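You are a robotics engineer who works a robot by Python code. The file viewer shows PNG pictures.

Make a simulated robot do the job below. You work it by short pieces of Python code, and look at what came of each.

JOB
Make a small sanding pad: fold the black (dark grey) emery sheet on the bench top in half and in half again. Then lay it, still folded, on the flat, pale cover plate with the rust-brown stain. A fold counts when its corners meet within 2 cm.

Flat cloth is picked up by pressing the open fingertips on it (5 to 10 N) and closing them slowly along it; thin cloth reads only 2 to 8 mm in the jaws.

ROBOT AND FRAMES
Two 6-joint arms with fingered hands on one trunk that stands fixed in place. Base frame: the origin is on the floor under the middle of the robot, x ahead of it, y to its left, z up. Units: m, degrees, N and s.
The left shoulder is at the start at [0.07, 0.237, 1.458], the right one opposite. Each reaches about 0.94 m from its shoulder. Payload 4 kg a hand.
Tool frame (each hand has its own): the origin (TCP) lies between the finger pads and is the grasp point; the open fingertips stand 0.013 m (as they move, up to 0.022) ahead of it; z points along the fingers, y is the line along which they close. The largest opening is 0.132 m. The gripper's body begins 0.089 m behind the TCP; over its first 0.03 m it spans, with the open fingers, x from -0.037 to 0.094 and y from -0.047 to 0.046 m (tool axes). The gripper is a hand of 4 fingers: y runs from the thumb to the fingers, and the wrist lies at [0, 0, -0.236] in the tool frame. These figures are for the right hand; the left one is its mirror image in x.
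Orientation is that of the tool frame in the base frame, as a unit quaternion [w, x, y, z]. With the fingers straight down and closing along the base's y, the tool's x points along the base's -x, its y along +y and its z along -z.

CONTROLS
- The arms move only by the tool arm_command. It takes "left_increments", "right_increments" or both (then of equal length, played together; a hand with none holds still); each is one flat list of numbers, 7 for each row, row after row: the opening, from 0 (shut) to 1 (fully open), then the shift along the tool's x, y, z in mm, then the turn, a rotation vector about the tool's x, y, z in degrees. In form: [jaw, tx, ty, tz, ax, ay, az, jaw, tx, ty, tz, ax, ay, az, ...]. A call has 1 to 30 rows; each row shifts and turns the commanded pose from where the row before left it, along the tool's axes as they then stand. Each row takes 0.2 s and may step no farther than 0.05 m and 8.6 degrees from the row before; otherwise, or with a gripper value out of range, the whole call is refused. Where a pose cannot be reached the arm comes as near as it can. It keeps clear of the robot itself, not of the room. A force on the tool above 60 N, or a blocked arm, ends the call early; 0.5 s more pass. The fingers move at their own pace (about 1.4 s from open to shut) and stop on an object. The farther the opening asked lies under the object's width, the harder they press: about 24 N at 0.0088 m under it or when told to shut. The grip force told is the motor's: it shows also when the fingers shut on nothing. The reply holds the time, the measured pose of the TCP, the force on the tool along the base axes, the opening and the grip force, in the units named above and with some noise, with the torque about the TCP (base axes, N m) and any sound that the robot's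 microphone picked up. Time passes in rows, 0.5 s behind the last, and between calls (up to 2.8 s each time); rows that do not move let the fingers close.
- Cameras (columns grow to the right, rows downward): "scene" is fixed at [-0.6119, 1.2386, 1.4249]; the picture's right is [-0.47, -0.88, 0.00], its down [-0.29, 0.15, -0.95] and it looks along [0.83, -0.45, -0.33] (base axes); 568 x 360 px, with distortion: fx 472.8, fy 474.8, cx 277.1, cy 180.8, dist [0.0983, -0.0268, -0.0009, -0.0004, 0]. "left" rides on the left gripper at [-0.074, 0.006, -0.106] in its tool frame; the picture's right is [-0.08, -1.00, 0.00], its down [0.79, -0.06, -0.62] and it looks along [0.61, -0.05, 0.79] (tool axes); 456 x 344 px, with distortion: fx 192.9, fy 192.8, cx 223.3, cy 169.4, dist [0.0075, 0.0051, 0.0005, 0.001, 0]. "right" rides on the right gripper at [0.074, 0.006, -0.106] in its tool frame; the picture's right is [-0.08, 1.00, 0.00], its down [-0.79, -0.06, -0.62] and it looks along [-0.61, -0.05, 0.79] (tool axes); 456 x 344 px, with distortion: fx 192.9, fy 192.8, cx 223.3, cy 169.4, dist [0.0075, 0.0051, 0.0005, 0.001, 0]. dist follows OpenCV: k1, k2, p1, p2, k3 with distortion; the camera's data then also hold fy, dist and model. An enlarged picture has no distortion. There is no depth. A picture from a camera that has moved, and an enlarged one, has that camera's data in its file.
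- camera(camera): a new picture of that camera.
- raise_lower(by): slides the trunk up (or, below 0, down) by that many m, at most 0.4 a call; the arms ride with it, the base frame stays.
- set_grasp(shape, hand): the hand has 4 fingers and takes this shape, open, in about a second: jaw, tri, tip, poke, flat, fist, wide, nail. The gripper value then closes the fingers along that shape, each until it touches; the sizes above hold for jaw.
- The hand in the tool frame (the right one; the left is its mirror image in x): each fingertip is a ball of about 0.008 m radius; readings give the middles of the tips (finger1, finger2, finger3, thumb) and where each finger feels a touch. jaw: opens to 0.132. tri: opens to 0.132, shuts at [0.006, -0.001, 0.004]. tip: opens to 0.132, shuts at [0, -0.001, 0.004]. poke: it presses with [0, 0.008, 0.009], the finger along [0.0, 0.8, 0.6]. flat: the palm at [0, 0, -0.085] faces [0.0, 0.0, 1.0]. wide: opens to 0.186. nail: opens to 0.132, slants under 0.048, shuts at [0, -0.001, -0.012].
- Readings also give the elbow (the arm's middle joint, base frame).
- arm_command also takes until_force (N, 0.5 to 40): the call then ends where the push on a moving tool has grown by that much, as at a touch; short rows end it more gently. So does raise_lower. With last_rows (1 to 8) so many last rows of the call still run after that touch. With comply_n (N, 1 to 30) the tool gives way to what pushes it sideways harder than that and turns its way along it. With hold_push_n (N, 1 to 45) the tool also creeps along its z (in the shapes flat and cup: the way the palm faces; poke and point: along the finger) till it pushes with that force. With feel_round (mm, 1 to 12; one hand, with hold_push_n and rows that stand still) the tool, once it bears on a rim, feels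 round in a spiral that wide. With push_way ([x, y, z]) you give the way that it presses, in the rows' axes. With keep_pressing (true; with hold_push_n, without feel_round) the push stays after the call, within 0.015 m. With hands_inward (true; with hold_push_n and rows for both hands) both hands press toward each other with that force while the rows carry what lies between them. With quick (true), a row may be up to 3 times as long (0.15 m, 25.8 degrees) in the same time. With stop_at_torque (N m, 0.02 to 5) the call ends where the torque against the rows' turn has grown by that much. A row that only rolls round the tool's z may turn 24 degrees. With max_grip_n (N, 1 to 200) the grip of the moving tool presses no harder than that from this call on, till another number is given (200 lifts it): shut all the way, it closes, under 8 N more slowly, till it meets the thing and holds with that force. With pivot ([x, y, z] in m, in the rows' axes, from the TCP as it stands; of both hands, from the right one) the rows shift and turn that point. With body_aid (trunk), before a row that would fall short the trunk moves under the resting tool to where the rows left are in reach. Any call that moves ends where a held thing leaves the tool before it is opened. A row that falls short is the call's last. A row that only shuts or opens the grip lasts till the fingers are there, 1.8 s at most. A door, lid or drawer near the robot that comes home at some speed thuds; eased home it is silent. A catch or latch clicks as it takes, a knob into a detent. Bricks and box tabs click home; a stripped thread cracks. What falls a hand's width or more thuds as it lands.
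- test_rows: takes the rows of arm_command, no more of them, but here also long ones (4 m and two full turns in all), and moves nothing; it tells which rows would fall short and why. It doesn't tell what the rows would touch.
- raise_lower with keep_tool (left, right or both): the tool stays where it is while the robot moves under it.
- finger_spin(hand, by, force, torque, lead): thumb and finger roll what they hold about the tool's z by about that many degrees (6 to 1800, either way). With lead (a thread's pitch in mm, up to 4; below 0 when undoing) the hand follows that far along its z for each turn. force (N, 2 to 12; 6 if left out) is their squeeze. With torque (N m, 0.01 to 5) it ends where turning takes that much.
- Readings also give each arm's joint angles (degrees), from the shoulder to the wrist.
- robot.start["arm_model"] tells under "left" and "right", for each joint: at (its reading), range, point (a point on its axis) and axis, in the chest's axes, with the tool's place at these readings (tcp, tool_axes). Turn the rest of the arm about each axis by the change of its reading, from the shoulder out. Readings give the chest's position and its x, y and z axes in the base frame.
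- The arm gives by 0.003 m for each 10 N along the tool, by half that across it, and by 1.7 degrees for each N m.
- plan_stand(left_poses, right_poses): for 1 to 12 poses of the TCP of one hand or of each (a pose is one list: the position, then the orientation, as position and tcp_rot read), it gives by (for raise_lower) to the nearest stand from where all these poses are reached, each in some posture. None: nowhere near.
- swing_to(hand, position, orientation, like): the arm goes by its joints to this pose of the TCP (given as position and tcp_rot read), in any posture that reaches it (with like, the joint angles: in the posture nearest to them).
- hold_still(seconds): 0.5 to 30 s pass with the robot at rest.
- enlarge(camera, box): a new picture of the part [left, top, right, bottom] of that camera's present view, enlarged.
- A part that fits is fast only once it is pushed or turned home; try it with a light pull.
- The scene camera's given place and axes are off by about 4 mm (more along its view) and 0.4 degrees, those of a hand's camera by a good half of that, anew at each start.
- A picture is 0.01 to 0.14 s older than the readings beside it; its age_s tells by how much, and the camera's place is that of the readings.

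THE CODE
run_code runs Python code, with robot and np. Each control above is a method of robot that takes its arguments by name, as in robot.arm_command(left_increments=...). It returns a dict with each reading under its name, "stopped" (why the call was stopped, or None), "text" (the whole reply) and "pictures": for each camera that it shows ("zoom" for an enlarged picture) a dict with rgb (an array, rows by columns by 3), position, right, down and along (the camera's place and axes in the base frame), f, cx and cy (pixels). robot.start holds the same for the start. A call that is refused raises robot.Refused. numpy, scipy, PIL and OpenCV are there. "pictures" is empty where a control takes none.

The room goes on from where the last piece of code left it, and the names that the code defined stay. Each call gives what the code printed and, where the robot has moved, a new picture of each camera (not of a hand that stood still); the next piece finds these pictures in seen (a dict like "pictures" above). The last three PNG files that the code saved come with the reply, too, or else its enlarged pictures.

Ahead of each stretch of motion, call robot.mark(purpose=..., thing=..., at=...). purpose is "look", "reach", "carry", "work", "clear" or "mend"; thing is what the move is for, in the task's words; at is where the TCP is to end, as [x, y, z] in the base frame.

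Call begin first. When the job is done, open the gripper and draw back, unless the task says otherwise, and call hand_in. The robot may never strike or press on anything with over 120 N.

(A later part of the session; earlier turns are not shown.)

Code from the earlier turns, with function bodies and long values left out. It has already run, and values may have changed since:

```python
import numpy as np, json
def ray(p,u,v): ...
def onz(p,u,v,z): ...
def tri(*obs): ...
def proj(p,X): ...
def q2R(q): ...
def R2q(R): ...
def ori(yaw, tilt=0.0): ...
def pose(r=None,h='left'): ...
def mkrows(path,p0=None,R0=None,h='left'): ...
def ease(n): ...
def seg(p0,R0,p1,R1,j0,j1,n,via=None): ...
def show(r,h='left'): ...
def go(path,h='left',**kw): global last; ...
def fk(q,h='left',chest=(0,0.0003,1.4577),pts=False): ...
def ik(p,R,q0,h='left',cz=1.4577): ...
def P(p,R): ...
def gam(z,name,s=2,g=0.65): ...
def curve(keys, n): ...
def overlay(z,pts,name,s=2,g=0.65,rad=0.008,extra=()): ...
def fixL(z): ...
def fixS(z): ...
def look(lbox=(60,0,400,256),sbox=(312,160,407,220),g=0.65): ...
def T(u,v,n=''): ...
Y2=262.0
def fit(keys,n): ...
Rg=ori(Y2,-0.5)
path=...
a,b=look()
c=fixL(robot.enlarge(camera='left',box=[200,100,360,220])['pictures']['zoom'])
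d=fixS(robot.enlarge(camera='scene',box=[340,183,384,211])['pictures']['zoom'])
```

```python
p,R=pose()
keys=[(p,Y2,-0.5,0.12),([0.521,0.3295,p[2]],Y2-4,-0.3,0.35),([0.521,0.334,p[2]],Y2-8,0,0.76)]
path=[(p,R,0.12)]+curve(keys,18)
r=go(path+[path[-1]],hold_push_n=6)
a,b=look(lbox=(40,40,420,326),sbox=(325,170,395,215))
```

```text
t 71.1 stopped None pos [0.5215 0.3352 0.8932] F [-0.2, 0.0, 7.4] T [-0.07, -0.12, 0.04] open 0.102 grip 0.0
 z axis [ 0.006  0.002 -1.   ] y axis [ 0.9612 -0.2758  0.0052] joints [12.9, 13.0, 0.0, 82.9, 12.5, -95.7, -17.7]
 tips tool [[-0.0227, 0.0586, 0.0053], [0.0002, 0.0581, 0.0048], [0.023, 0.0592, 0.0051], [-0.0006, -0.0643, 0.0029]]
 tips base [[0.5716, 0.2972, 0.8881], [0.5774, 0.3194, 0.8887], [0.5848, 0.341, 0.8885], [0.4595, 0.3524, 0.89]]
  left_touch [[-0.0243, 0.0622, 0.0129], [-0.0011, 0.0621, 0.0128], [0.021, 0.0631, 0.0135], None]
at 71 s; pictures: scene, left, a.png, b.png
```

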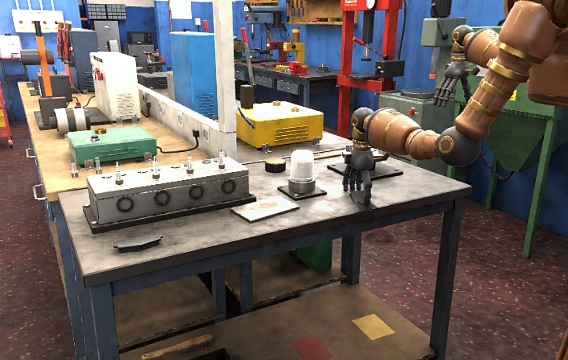

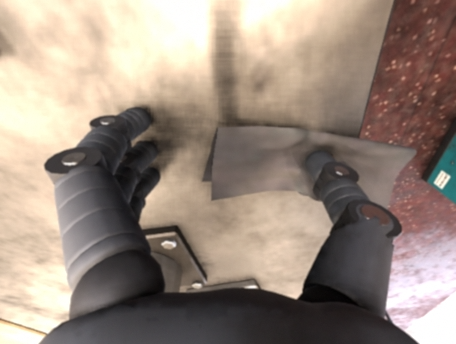

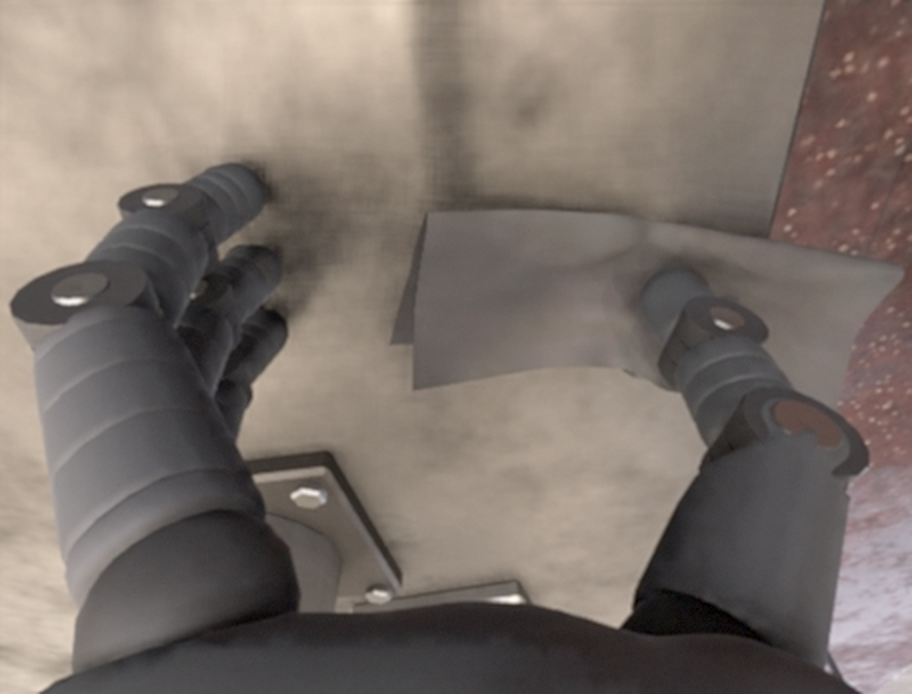

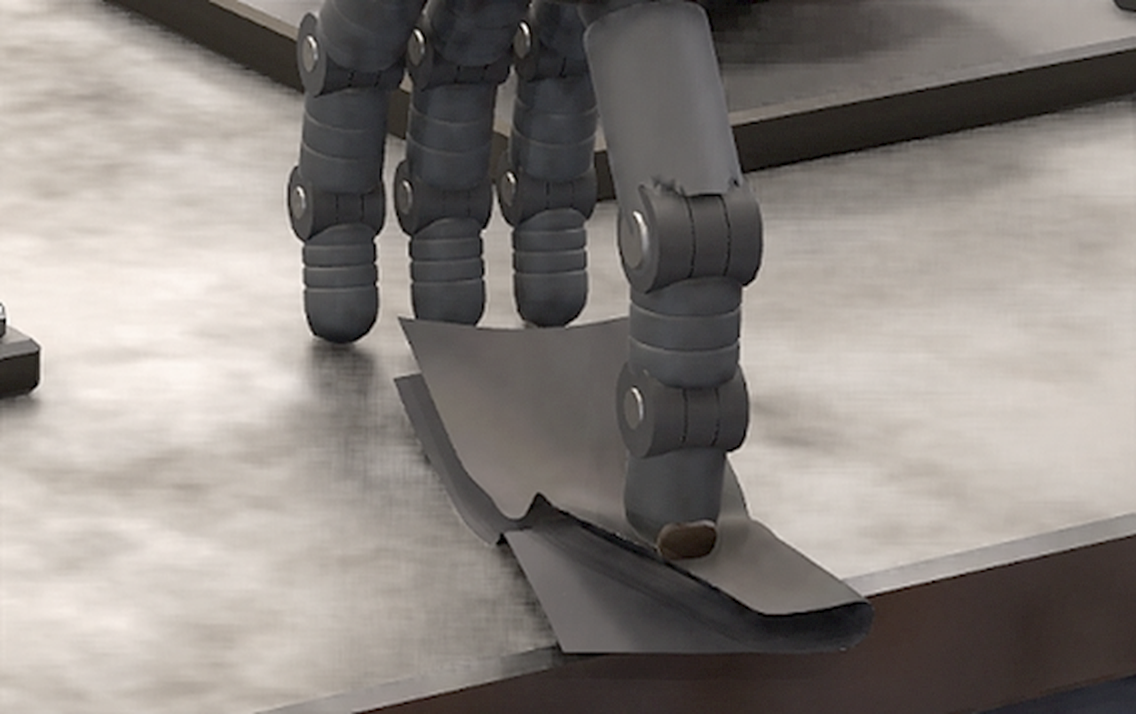

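```python
for n,(u,v) in {'far top':((414,389),(399,318)),'far bottom':((391,344),(394,379)),'near spine':((906,268),(873,622)),'mid spine':((645,222),(748,517))}.items(): T(u,v,n)
robot.mark(purpose='mend',thing='emery sheet: draw it back from the bench edge',at=[0.585,0.332,0.894])
p,R=pose()
path=seg(p,R,[p[0]+0.062,p[1]-0.002,p[2]],ori(Y2-8,-0.6),0.76,0.74,12)
print(robot.test_rows(left_increments=mkrows(path))['text'])
```

```text
far top [0.5409 0.3599 0.9015] 0.0011 tool [ 0.0291  0.0119 -0.0081]
far bottom [0.5482 0.3548 0.8851] 0.001 tool [0.0262 0.0202 0.0083]
near spine [0.3992 0.354  0.8865] 0.0008 tool [-0.0157 -0.1228  0.006 ]
mid spine [0.4678 0.3289 0.879 ] 0.0 tool [-0.0209 -0.05    0.0139]
every row is in reach
left fingertips at the last pose, as now bent (base frame): [[0.633, 0.293, 0.885], [0.638, 0.315, 0.885], [0.646, 0.337, 0.885], [0.521, 0.349, 0.887]]
at 71 s; pictures: scene
```

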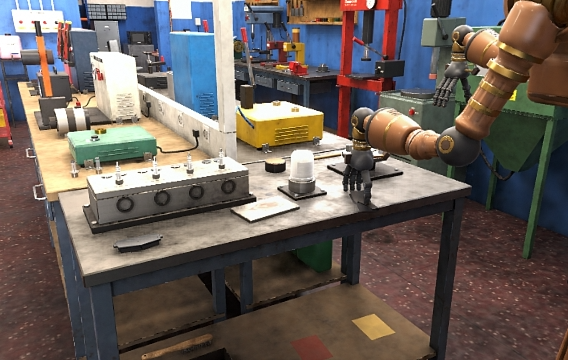

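```python
keys=[(p,Y2-8,0,0.76),([p[0]+0.004,p[1],p[2]+0.0015],Y2-8,-1.5,0.76),([p[0]+0.062,p[1]-0.002,p[2]+0.0015],Y2-8,-1.5,0.76)]
r=go(curve(keys,12),hold_push_n=4)
a,b=look(lbox=(40,40,420,326),sbox=(325,170,395,215))
```

```text
t 74.0 stopped None pos [0.5831 0.3318 0.8937] F [-0.3, 0.1, 3.8] T [0.08, 0.25, 0.02] open 0.0993 grip 0.0
 z axis [ 0.0076 -0.0068 -0.9999] y axis [ 0.9612 -0.2757  0.0092] joints [23.6, 10.8, 0.0, 68.3, 10.3, -91.9, -20.0]
 tips tool [[-0.0233, 0.0582, 0.0045], [0.0002, 0.0581, 0.0048], [0.0227, 0.0577, 0.0052], [0.0004, -0.06, 0.0035]]
 tips base [[0.6326, 0.2933, 0.8898], [0.639, 0.3159, 0.8894], [0.6449, 0.3377, 0.8889], [0.5256, 0.3487, 0.8896]]
at 74 s; pictures: scene, left, a.png, b.png
```

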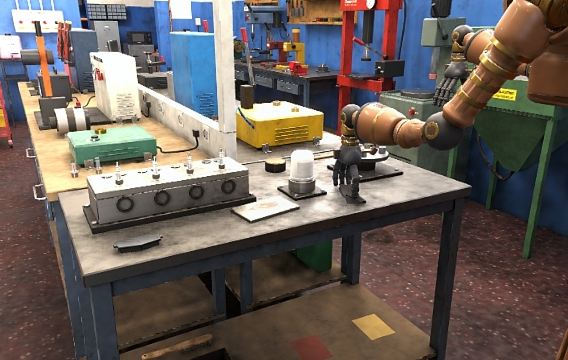

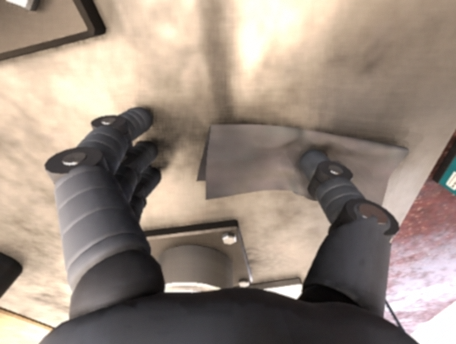

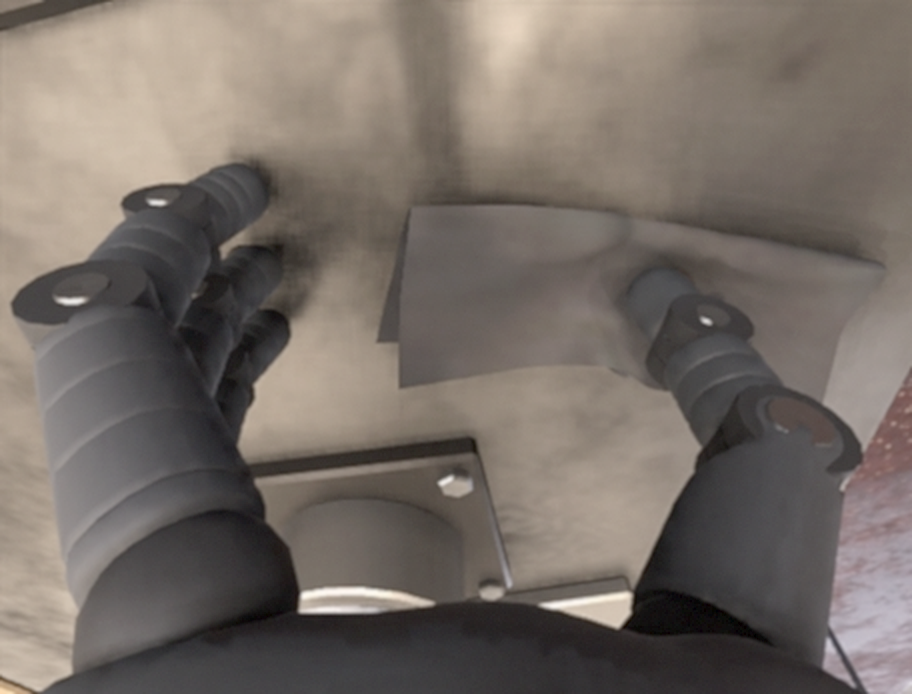

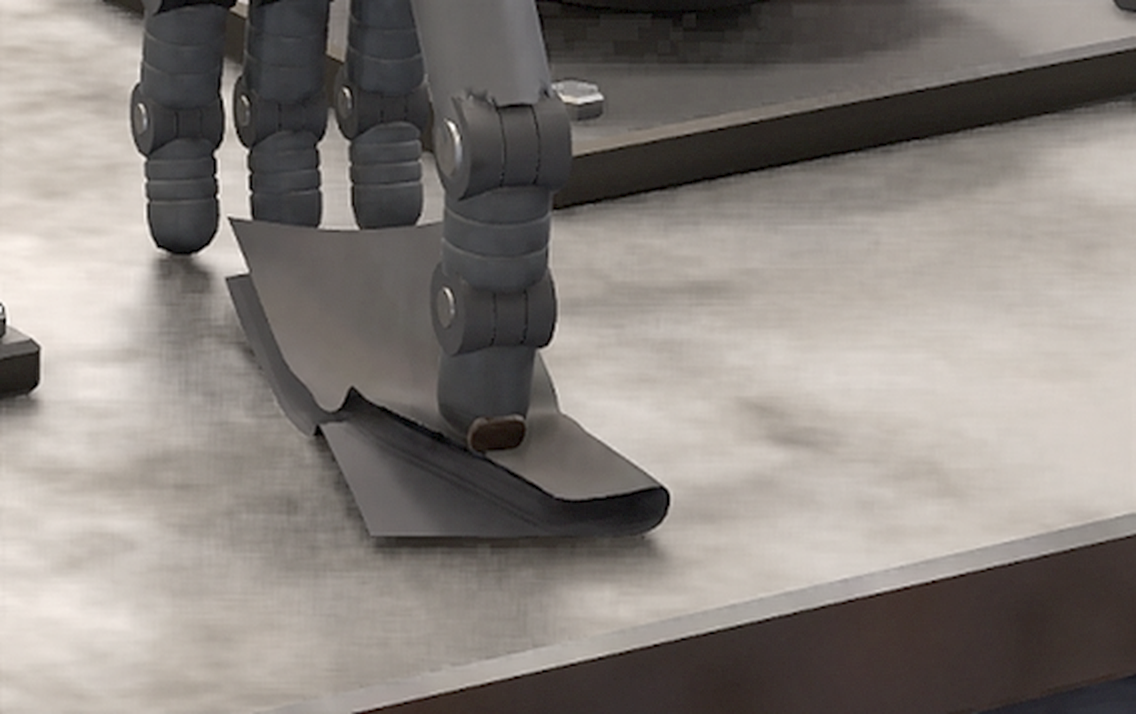

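```python
robot.mark(purpose='reach',thing='emery sheet: both ends of the strip',at=[0.537,0.348,0.90])
p,R=pose()
keys=[(p,Y2-8,-1,0.76),([0.578,0.333,0.925],Y2-8,0,0.77),([0.538,0.347,0.945],Y2-8,0,0.85)]
r=go(fit(keys,9))
a,b=look(lbox=(80,30,380,256),sbox=(325,170,395,215))
```

```text
t 76.3 stopped None pos [0.5364 0.3472 0.9431] F [-0.1, 0.5, -0.1] T [0.02, -0.05, -0.03] open 0.1109 grip 0.0
 z axis [ 0.0116  0.0012 -0.9999] y axis [ 0.9607 -0.2773  0.0108] joints [15.9, 15.5, 0.0, 86.8, 15.2, -102.1, -16.9]
 tips tool [[-0.0226, 0.0649, 0.0047], [-0.0003, 0.0648, 0.0047], [0.0228, 0.0639, 0.0049], [-0.0004, -0.0671, 0.0029]]
 tips base [[0.5925, 0.3075, 0.939], [0.5986, 0.3289, 0.9391], [0.6042, 0.3514, 0.939], [0.4719, 0.3654, 0.9395]]
at 76 s; pictures: scene, left, a.png, b.png
```

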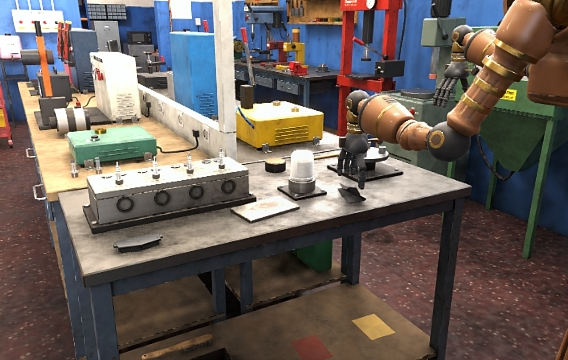

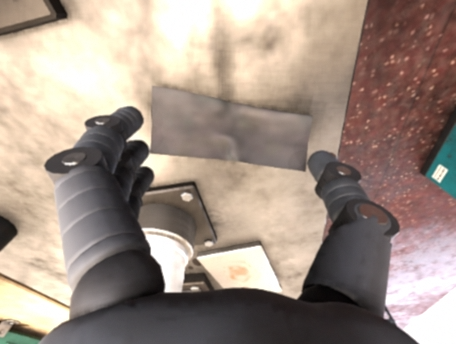

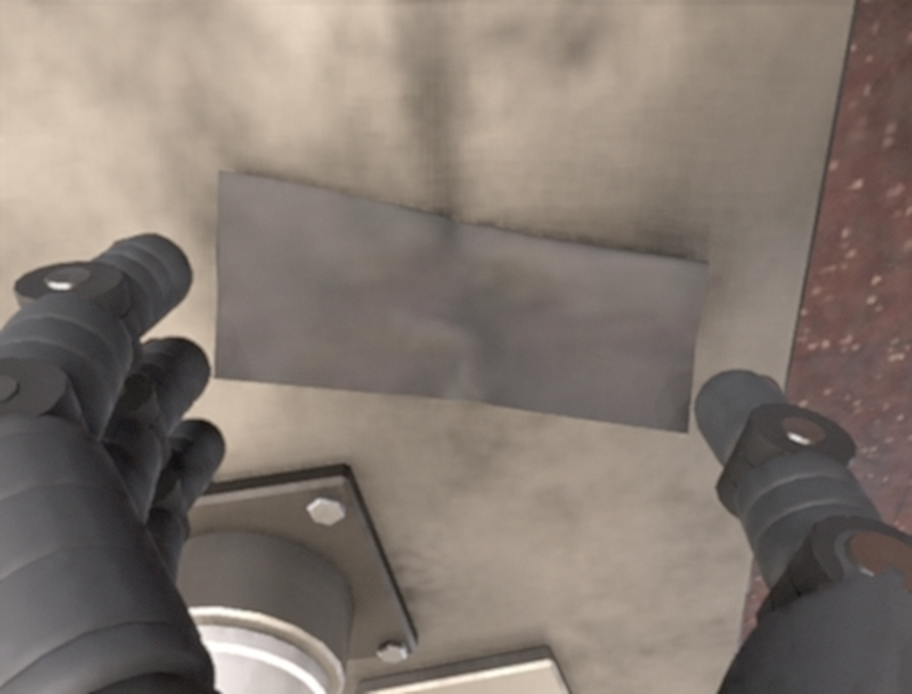

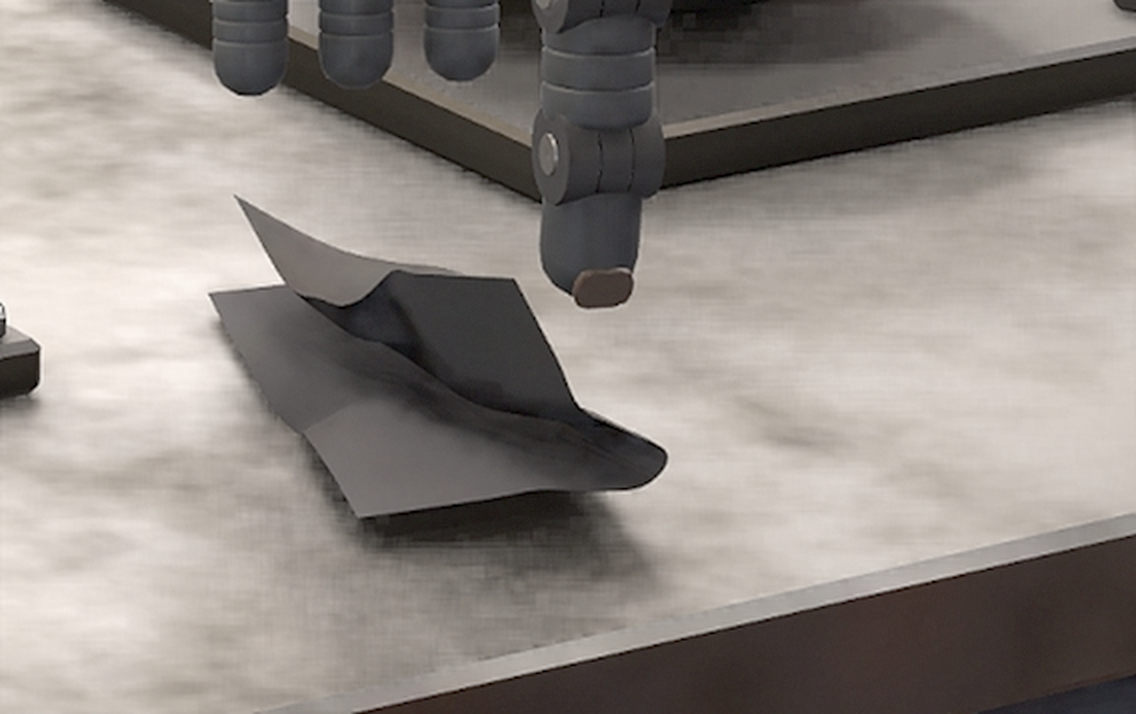

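```python
P1={n:T(u,v,n) for n,(u,v) in {'far top':((215,377),(235,195)),'near top':((688,433),(514,279)),'near spine':((709,264),(667,458)),'mid top':((475,401),(395,271)),'near kink':((697,335),(579,407)),'far spine':((220,171),(455,275))}.items()}
for n,uv,z in [('near bottom',(358,517),0.885),('far bottom',(208,294),0.881),('pleat bottom',(305,433),0.881)]:
    print(n,onz(b,uv[0]/2,uv[1]/2,z))
print('mid spine',onz(a,227,110,0.881),'far spine',onz(a,110,85.5,0.885))
```

```text
far top [0.6093 0.3517 0.9051] 0.0015 tool [0.0244 0.0684 0.0388]
near top [0.4835 0.376  0.9311] 0.0013 tool [ 0.013  -0.059   0.0114]
near spine [0.468  0.3489 0.8948] 0.0008 tool [-0.0176 -0.0667  0.0475]
mid top [0.5351 0.3665 0.9151] 0.0003 tool [ 0.0181 -0.0069  0.028 ]
near kink [0.4743 0.3646 0.9056] 0.002 tool [-0.0006 -0.0649  0.0368]
far spine [0.5932 0.3039 0.8841] 0.0027 tool [-0.0262  0.066   0.0596]
near bottom [0.4913 0.4058 0.885 ]
far bottom [0.6189 0.3518 0.881 ]
pleat bottom [0.5419 0.3819 0.881 ]
mid spine [0.533 0.328 0.881] far spine [0.5905 0.3019 0.885 ]
at 76 s; pictures: none, as the robot has not moved
```

```python
robot.mark(purpose='work',thing='emery sheet: crease the first fold',at=[0.5325,0.332,0.893])
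p,R=pose()
Y2=249.2
nrm=np.array([0.356,0.934,0]);c0=np.array([0.5325,0.332,0])
def at(c,dn,z): return c+dn*nrm+np.array([0,0,z])
keys=[(p,254,-0.6,0.85),(at(c0,-0.003,0.922),Y2,-0.3,0.74),(at(c0,-0.003,0.905),Y2,-0.3,0.72)]
r=go(fit(keys,6))
Rg=ori(Y2,-0.3)
path=[(at(c0,-0.002,0.901),Rg,0.72),(at(c0,-0.001,0.897),Rg,0.72)]+[(at(c0,0,z),Rg,0.72) for z in (0.894,0.892,0.890,0.888,0.886,0.884,0.882)]
r=go(path,until_force=22)
a,b=look(lbox=(80,30,380,256),sbox=(325,170,395,215))
```

```text
t 77.9 stopped None pos [0.5321 0.329  0.9046] F [-0.4, -0.5, 0.5] T [0.02, -0.04, 0.01] open 0.0944 grip 0.0
 z axis [ 0.0034 -0.0049 -1.    ] y axis [ 0.934  -0.3573  0.0049] joints [14.6, 12.4, 0.0, 82.8, 12.4, -97.3, -22.4]
 tips tool [[-0.0225, 0.056, 0.006], [-0.0003, 0.0554, 0.0047], [0.023, 0.0554, 0.0046], [0.0002, -0.057, 0.0038]]
 tips base [[0.5764, 0.2879, 0.899], [0.5838, 0.3089, 0.9002], [0.5921, 0.3307, 0.9002], [0.4789, 0.3495, 0.9005]]
t 80.5 stopped stopped in row 9 (left hand): the force on the tool changed by as much as was asked; the commanded pose now lies on the row's line, as far along as the tool got pos [0.5354 0.3315 0.8939] F [0.8, 0.3, 3.7] T [0.06, 0.21, 0.02] open 0.0953 grip 0.1
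 z axis [ 0.0082  0.0057 -1.    ] y axis [ 0.934  -0.3573  0.0057] joints [14.8, 12.2, 0.0, 80.7, 11.5, -95.3, -22.9]
 tips tool [[-0.0228, 0.0559, 0.0044], [-0.0003, 0.0554, 0.0047], [0.0225, 0.0552, 0.0051], [0.0002, -0.056, 0.0042]]
 tips base [[0.5795, 0.2903, 0.8896], [0.5871, 0.3114, 0.8895], [0.595, 0.3328, 0.8893], [0.4832, 0.3517, 0.8894]]
at 81 s; pictures: scene, left, a.png, b.png
```

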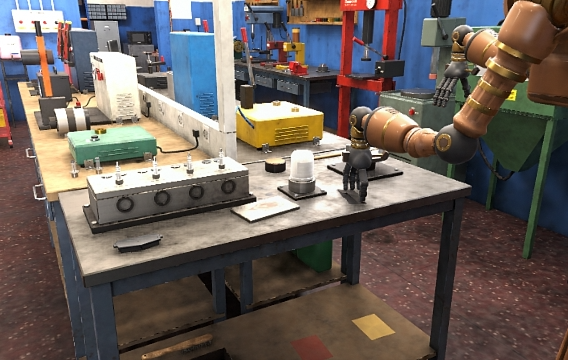

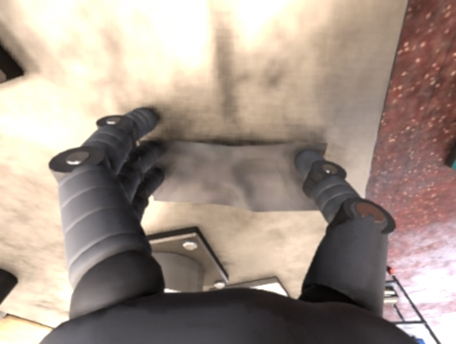

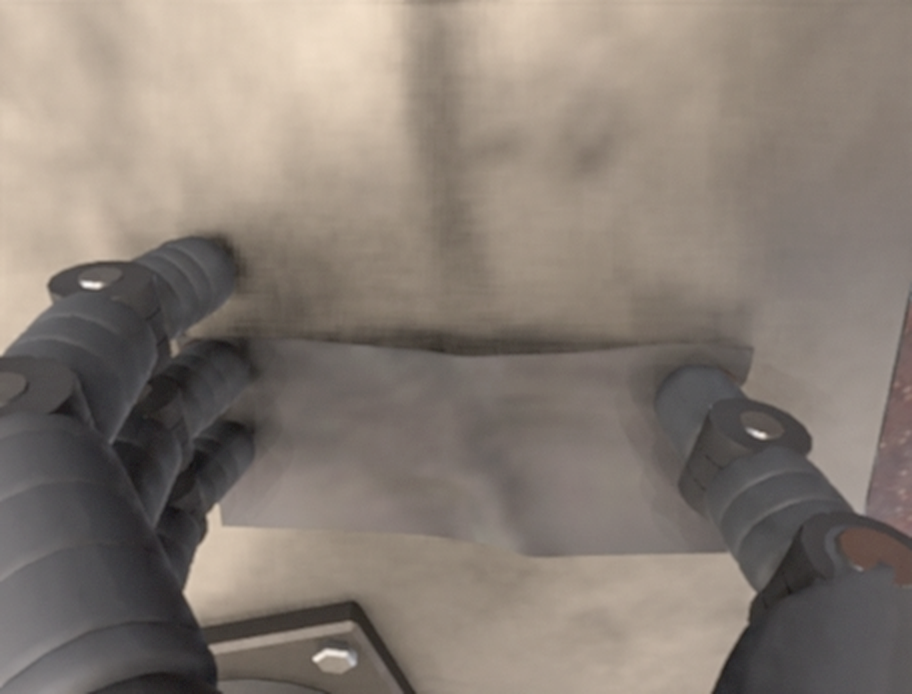

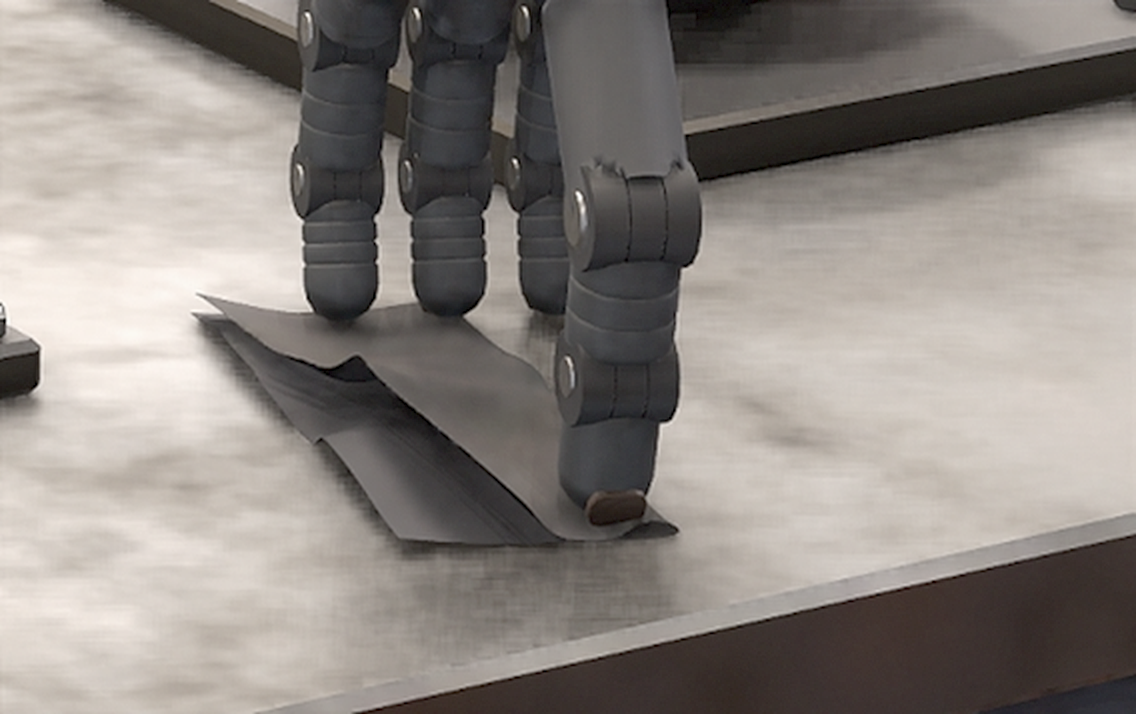

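```python
p,R=pose()
c1=np.array([0.5335,0.3315,0])
path=[(at(c1,0,0.902),Rg,0.72),(at(c1,0,0.908),Rg,0.60),(at(c1,0,0.910),Rg,0.46),(at(c1,0,0.908),Rg,0.33),(at(c1,0,0.904),Rg,0.24),(at(c1,0,0.901),Rg,0.22)]
r=go(path)
path=[(at(c1,0.001,0.897),Rg,0.22)]+[(at(c1,0.0015,z),Rg,0.22) for z in (0.894,0.892,0.890,0.888,0.886,0.884,0.882)]
r=go(path,until_force=22)
a,b=look(lbox=(80,30,380,256),sbox=(325,170,395,215))
```

```text
t 82.6 stopped None pos [0.532  0.3327 0.8995] F [0.5, 0.3, -0.4] T [0.01, 0.0, 0.05] open 0.0347 grip 21.5
 z axis [ 0.0039 -0.0021 -1.    ] y axis [ 0.9369 -0.3495  0.0044] joints [14.6, 12.7, 0.0, 81.9, 12.6, -96.5, -22.2]
 tips tool [[-0.0233, 0.0226, 0.0055], [-0.0001, 0.0222, 0.0049], [0.0233, 0.0225, 0.0053], [-0.0001, -0.031, 0.0038]]
 tips base [[0.5451, 0.303, 0.8941], [0.5528, 0.3248, 0.8947], [0.5612, 0.3467, 0.8943], [0.5029, 0.3434, 0.8956]]
t 83.5 stopped stopped in row 2 (left hand): the held thing left the tool; the commanded pose is now the measured one pos [0.5322 0.3325 0.8993] F [0.1, 0.1, 0.3] T [-0.02, -0.01, 0.02] open 0.028 grip 0.0
 z axis [ 0.0039 -0.0021 -1.    ] y axis [ 0.9369 -0.3495  0.0044] joints [14.6, 12.7, 0.0, 81.8, 12.5, -96.4, -22.2]
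 tips tool [[-0.0235, 0.0214, 0.0043], [-0.0001, 0.0222, 0.0049], [0.0233, 0.0225, 0.0053], [-0.0003, -0.0227, 0.0034]]
 tips base [[0.5441, 0.303, 0.8951], [0.553, 0.3246, 0.8945], [0.5614, 0.3465, 0.8941], [0.5108, 0.3401, 0.8958]]
at 83 s; pictures: scene, left, a.png, b.png
```

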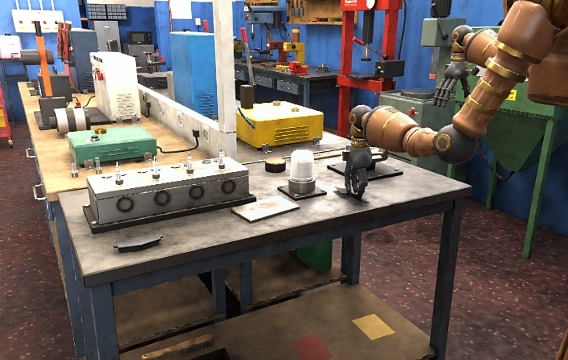

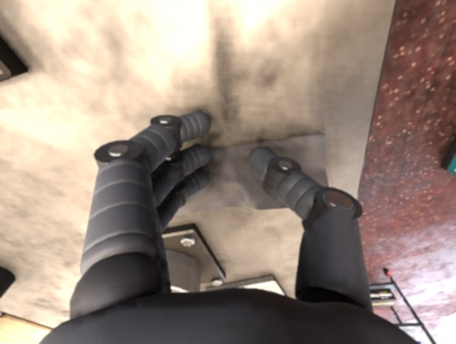

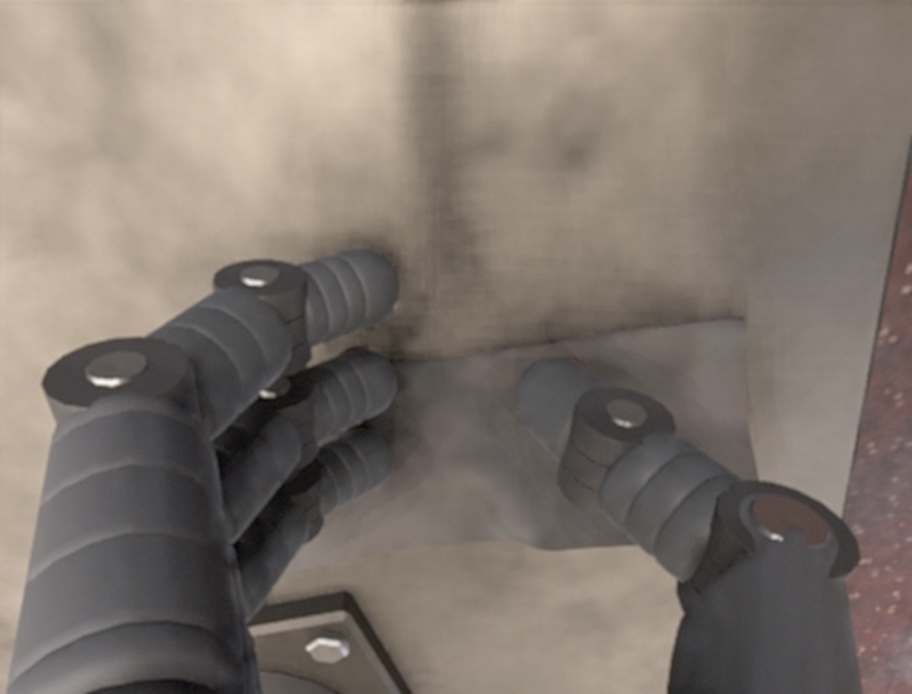

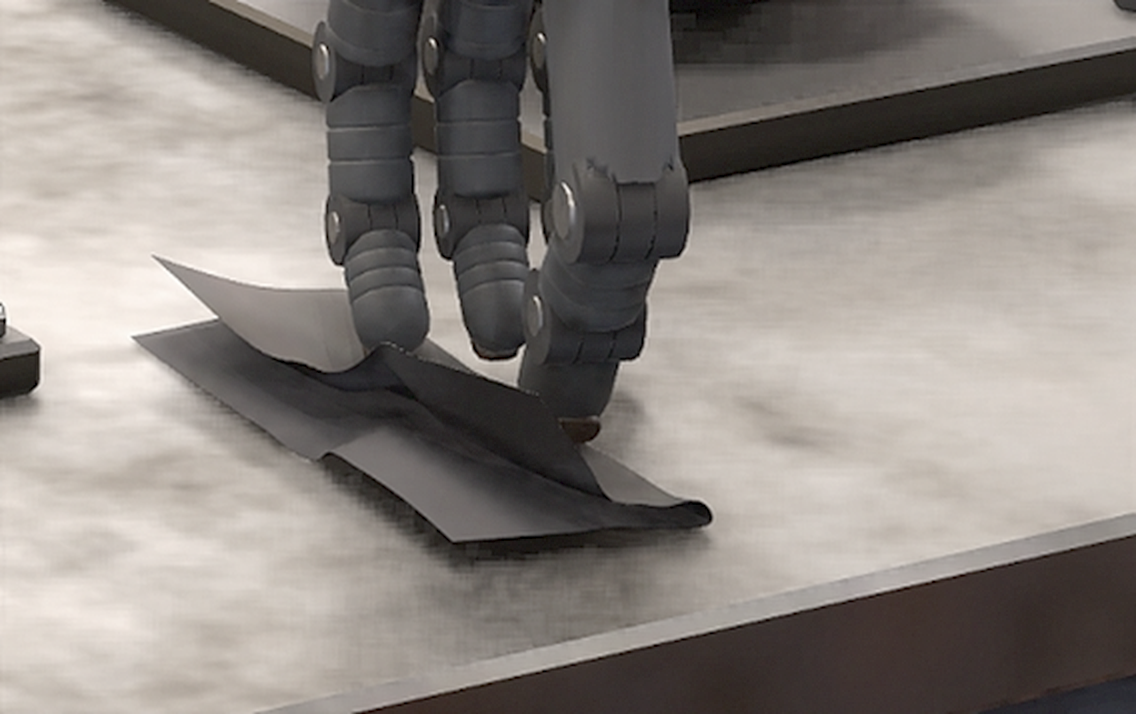

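```python
T((745,320),(712,515),'near spine');T((540,548),(388,343),'mid top')
for n,uv,z in [('near bottom',(454,541),0.882),('far bottom',(132,338),0.880),('pleat bottom',(317,459),0.880)]:
    print(n,onz(b,uv[0]/2,uv[1]/2,z))
for uv in [(400,362),(520,347),(640,328)]: print('spine',onz(a,uv[0]/2,uv[1]/2,0.883),R.inv().apply(onz(a,uv[0]/2,uv[1]/2,0.883)-pose()[0]))
```

```text
near spine [0.4649 0.3396 0.8822] 0.0006 tool [-0.0169 -0.0656  0.0168]
mid top [0.5222 0.3771 0.9057] 0.0004 tool [ 0.0383 -0.0249 -0.0066]
near bottom [0.4784 0.3923 0.882 ]
far bottom [0.6064 0.3797 0.88  ]
pleat bottom [0.531  0.3867 0.88  ]
spine [0.5443 0.3278 0.883 ] [-0.0002  0.0129  0.0164]
spine [0.5157 0.3316 0.883 ] [-0.0069 -0.0152  0.0162]
spine [0.488  0.3342 0.883 ] [-0.0143 -0.042   0.0159]
at 83 s; pictures: none, as the robot has not moved
```

```python
Y2=262.0;Rg=ori(Y2,-0.3)
path=[([0.533,0.3335,0.903],ori(253,-0.3),0.22),([0.534,0.335,0.903],ori(258,-0.3),0.22),([0.5345,0.3355,0.900],Rg,0.22)]+[([0.5345,0.3355,z],Rg,0.22) for z in (0.897,0.894,0.892,0.890,0.888,0.886,0.884,0.882)]
r=go(path,until_force=24)
a,b=look(lbox=(80,30,380,256),sbox=(325,170,395,215))
```

```text
t 86.0 stopped None pos [0.5328 0.3347 0.8954] F [-2.4, 1.1, 24.3] T [0.09, 0.23, 0.01] open 0.03 grip 0.1
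 z axis [ 0.003   0.0026 -1.    ] y axis [ 0.9902 -0.1396  0.0026] joints [15.4, 12.7, 0.0, 79.5, 12.2, -95.1, -10.3]
 tips tool [[-0.0235, 0.0214, 0.0043], [-0.0001, 0.0222, 0.0049], [0.0233, 0.0225, 0.0053], [-0.0006, -0.0235, 0.0025]]
 tips base [[0.5507, 0.3085, 0.8911], [0.5548, 0.3315, 0.8906], [0.5583, 0.3546, 0.8902], [0.5095, 0.3374, 0.8928]]
  left_touch [[-0.0247, 0.0222, 0.0136], None, None, [-0.0019, -0.0274, 0.0141]]
at 86 s; pictures: scene, left, a.png, b.png
```

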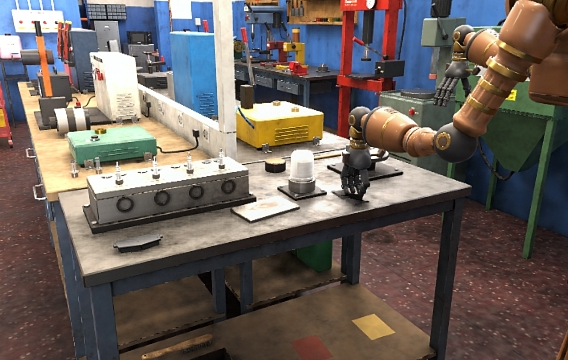

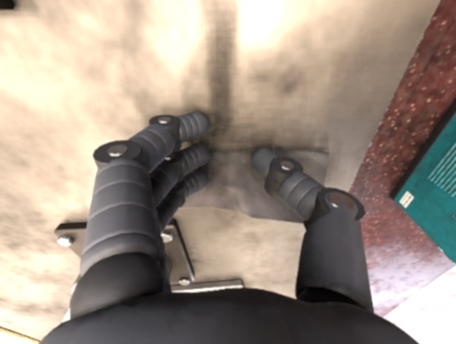

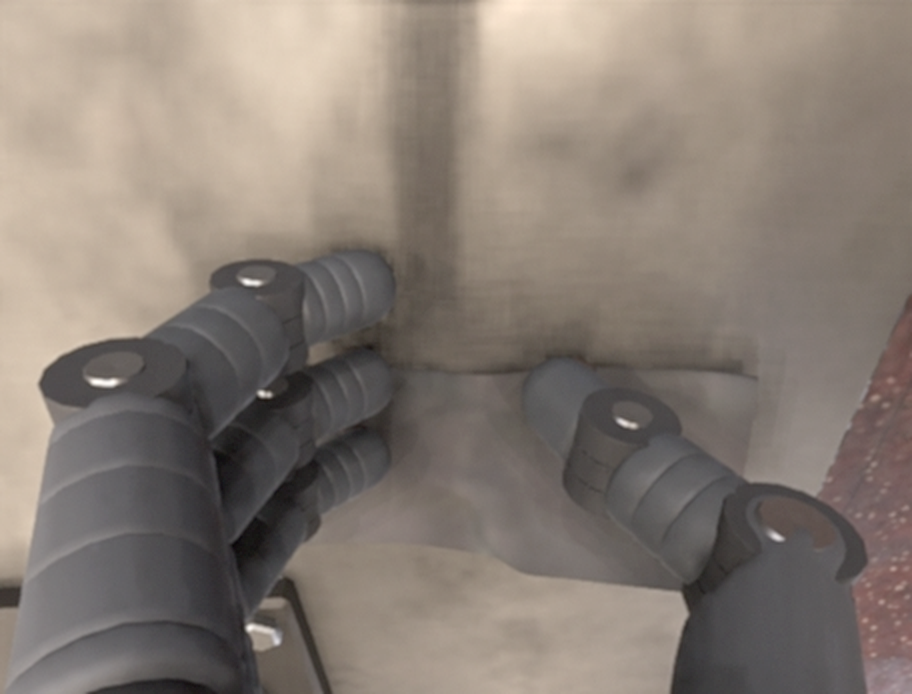

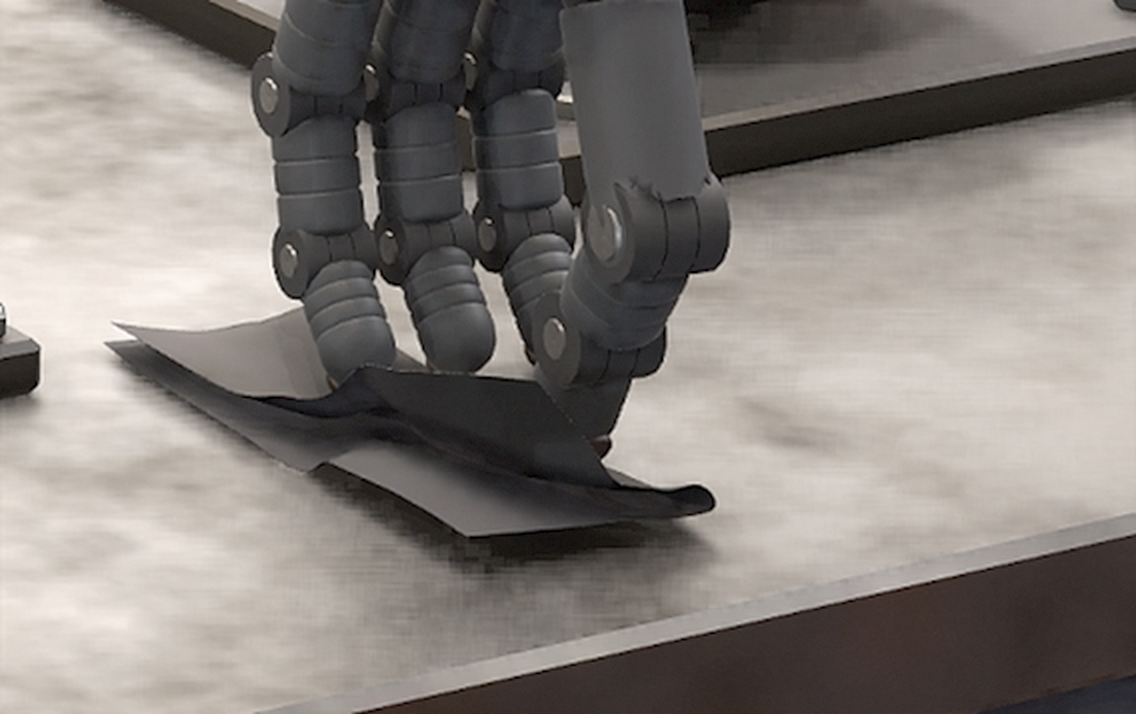

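```python
robot.mark(purpose='work',thing='emery sheet: press the raised corner down',at=[0.539,0.369,0.894])
p,R=pose()
p=np.array([0.5345,0.3355,0.888])
keys=[(p,Y2,-0.3,0.22),([0.5345,0.3355,0.915],Y2,0,0.26),([0.536,0.345,0.932],Y2,0,0.6),([0.537,0.355,0.93],Y2,0,0.76)]
path=curve(keys,9)
r=robot.arm_command(left_increments=mkrows(path,np.array([0.5345,0.3355,0.8875]),Rg));last=r;show(r)
a,b=look(lbox=(80,30,380,256),sbox=(325,170,395,215))
```

```text
t 88.3 stopped None pos [0.5369 0.3552 0.9247] F [0.0, 0.3, -0.4] T [0.04, 0.01, 0.01] open 0.0942 grip 0.0
 z axis [ 0.0026 -0.003  -1.    ] y axis [ 0.9902 -0.1396  0.003 ] joints [15.9, 16.0, 0.0, 83.3, 15.8, -99.4, -9.8]
 tips tool [[-0.0236, 0.057, 0.006], [0.0006, 0.058, 0.0059], [0.0231, 0.0571, 0.0049], [0.0002, -0.0584, 0.004]]
 tips base [[0.5901, 0.3239, 0.9189], [0.5944, 0.3477, 0.919], [0.5967, 0.3701, 0.9199], [0.4791, 0.3635, 0.9205]]
at 88 s; pictures: scene, left, a.png, b.png
```

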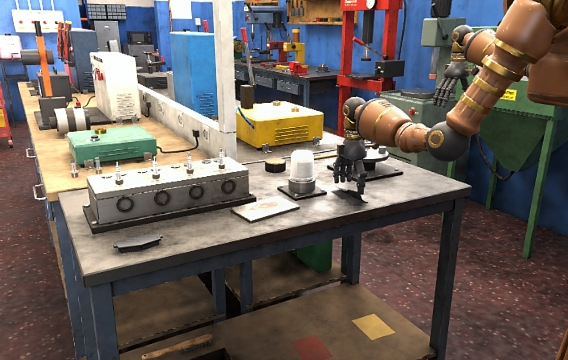

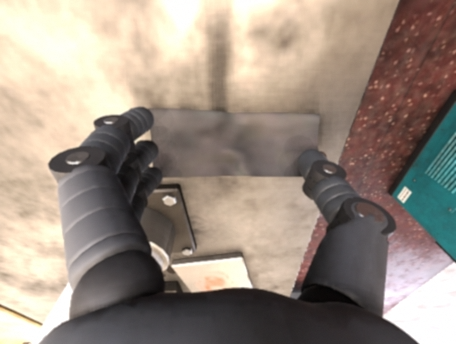

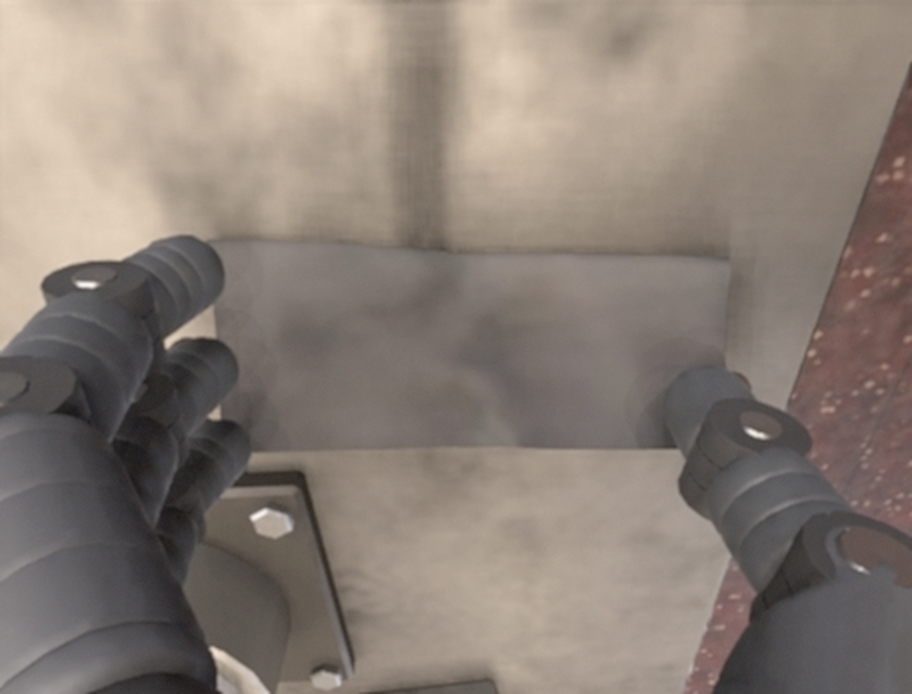

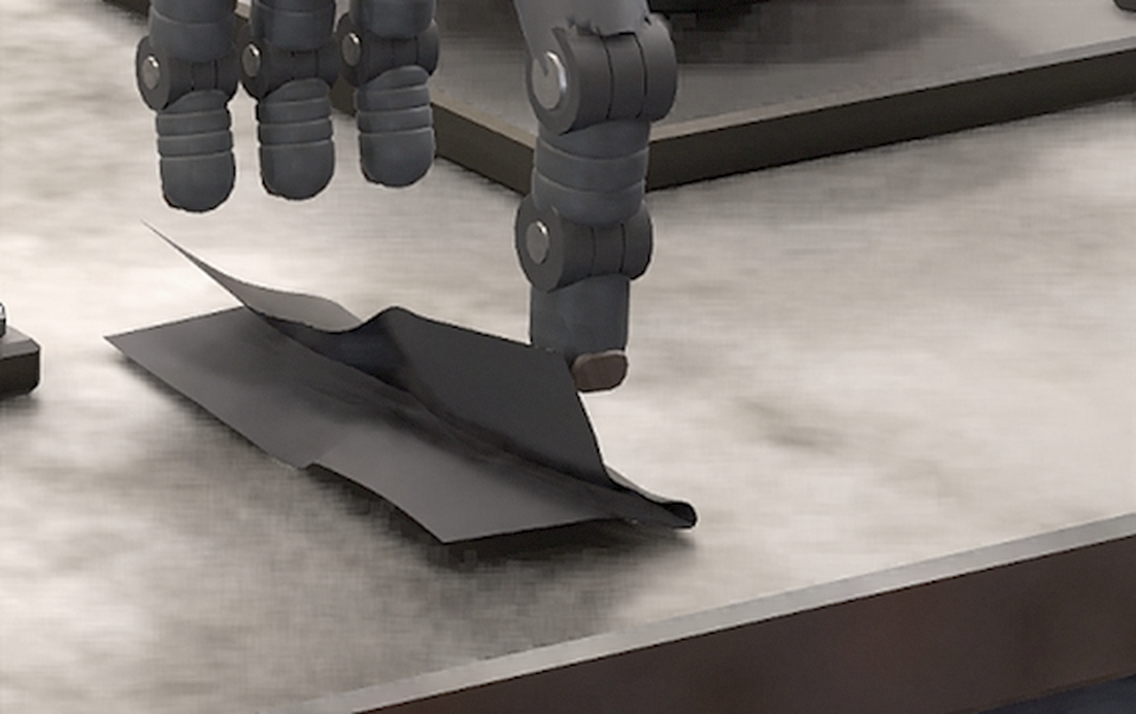

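```python
T((730,261),(696,515),'near spine');T((515,447),(395,307),'mid top')
for n,uv,z in [('near bottom',(443,542),0.882),('far bottom',(104,337),0.881)]: print(n,onz(b,uv[0]/2,uv[1]/2,z))
print('far spine',onz(a,107,120,0.884))
p,R=pose()
Rg=ori(263,-0.3)
path=[([0.5372,0.357,0.919],Rg,0.76),([0.5375,0.361,0.912],Rg,0.76),([0.538,0.366,0.905],Rg,0.76),([0.5385,0.370,0.900],Rg,0.76),([0.539,0.372,0.896],Rg,0.76)]+[([0.539,0.3725,z],Rg,0.76) for z in (0.893,0.891,0.889,0.887,0.885)]
r=go(path,until_force=20)
a,b=look(lbox=(80,30,380,256),sbox=(325,170,395,215))
```

```text
near spine [0.4651 0.3433 0.8829] 0.0007 tool [-0.0217 -0.0695  0.0416]
mid top [0.5223 0.3762 0.9135] 0.0 tool [ 0.0187 -0.0174  0.0111]
near bottom [0.479  0.3945 0.882 ]
far bottom [0.6074 0.3861 0.881 ]
far spine [0.5951 0.3291 0.884 ]
t 91.2 stopped None pos [0.5409 0.372  0.8928] F [-1.1, 1.8, 16.4] T [0.03, -0.04, 0.0] open 0.0987 grip 0.2
 z axis [ 0.0128  0.0006 -0.9999] y axis [ 0.9923 -0.1229  0.0126] joints [16.4, 16.8, 0.0, 76.6, 16.2, -93.0, -10.9]
 tips tool [[-0.0229, 0.0588, 0.0051], [-0.0003, 0.0572, 0.0053], [0.0226, 0.0575, 0.005], [0.0007, -0.0602, 0.0021]]
 tips base [[0.5965, 0.3421, 0.8884], [0.5977, 0.3647, 0.8882], [0.6008, 0.3874, 0.8886], [0.4813, 0.3801, 0.8899]]
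at 91 s; pictures: scene, left, a.png, b.png
```

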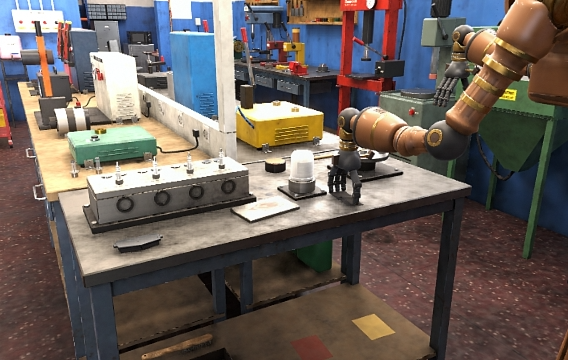

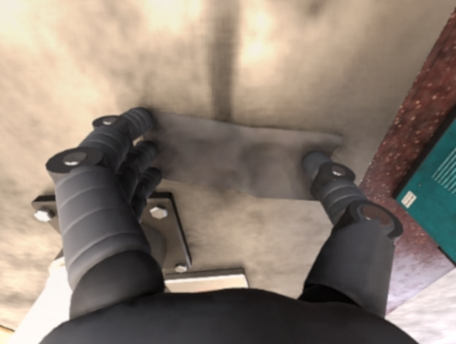

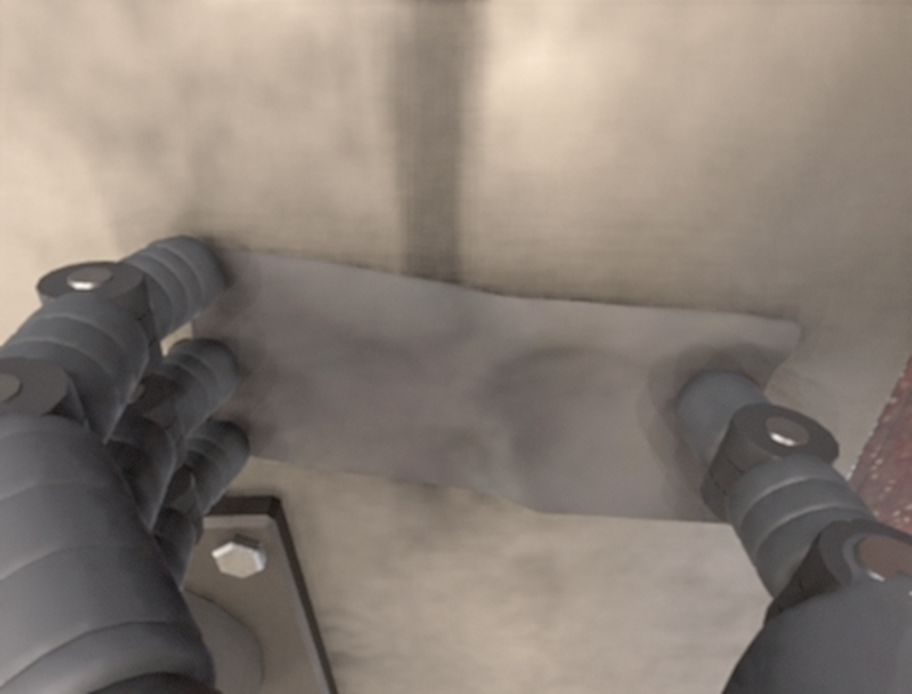

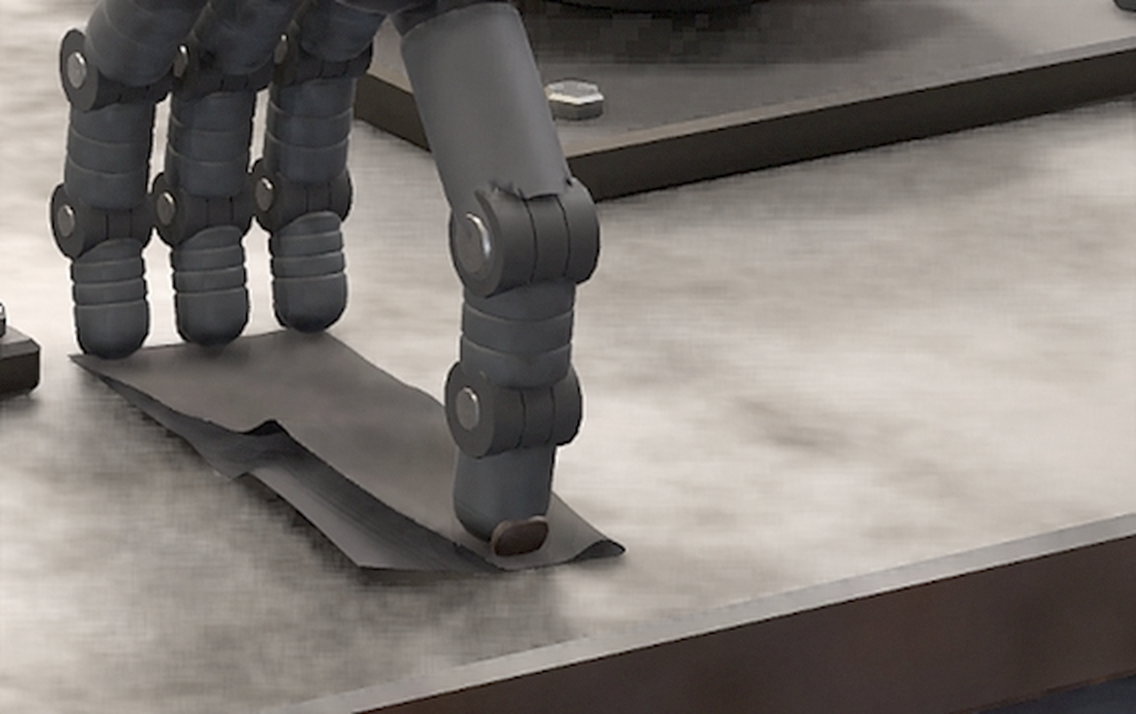

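```python
d=fixS(robot.enlarge(camera='scene',box=[335,192,367,212])['pictures']['zoom']);gam(d,'b.png',g=0.5)
T((800,330),(625,549),'near spine');T((535,511),(273,420),'mid top')
for n,uv,z in [('near bottom',(360,567),0.880),('far both',(69,355),0.880),('far spine',(322,329),0.882),('pleat b',(232,478),0.879)]: X=onz(b,uv[0]/2,uv[1]/2,z);print(n,X,pose()[1].inv().apply(X-pose()[0]))
```

```text
near spine [0.4634 0.3629 0.8802] 0.0003 tool [-0.0186 -0.076   0.0116]
mid top [0.5217 0.4044 0.8945] 0.0005 tool [ 0.0298 -0.023  -0.0019]
near bottom [0.48   0.4133 0.88  ] [ 0.0335 -0.0657  0.012 ]
far both [0.6041 0.397  0.88  ] [0.0325 0.0595 0.0136]
far spine [0.5878 0.3448 0.882 ] [-0.0213  0.0497  0.0114]
pleat b [0.5325 0.4062 0.879 ] [ 0.0329 -0.0127  0.0137]
at 91 s; pictures: b.png
```

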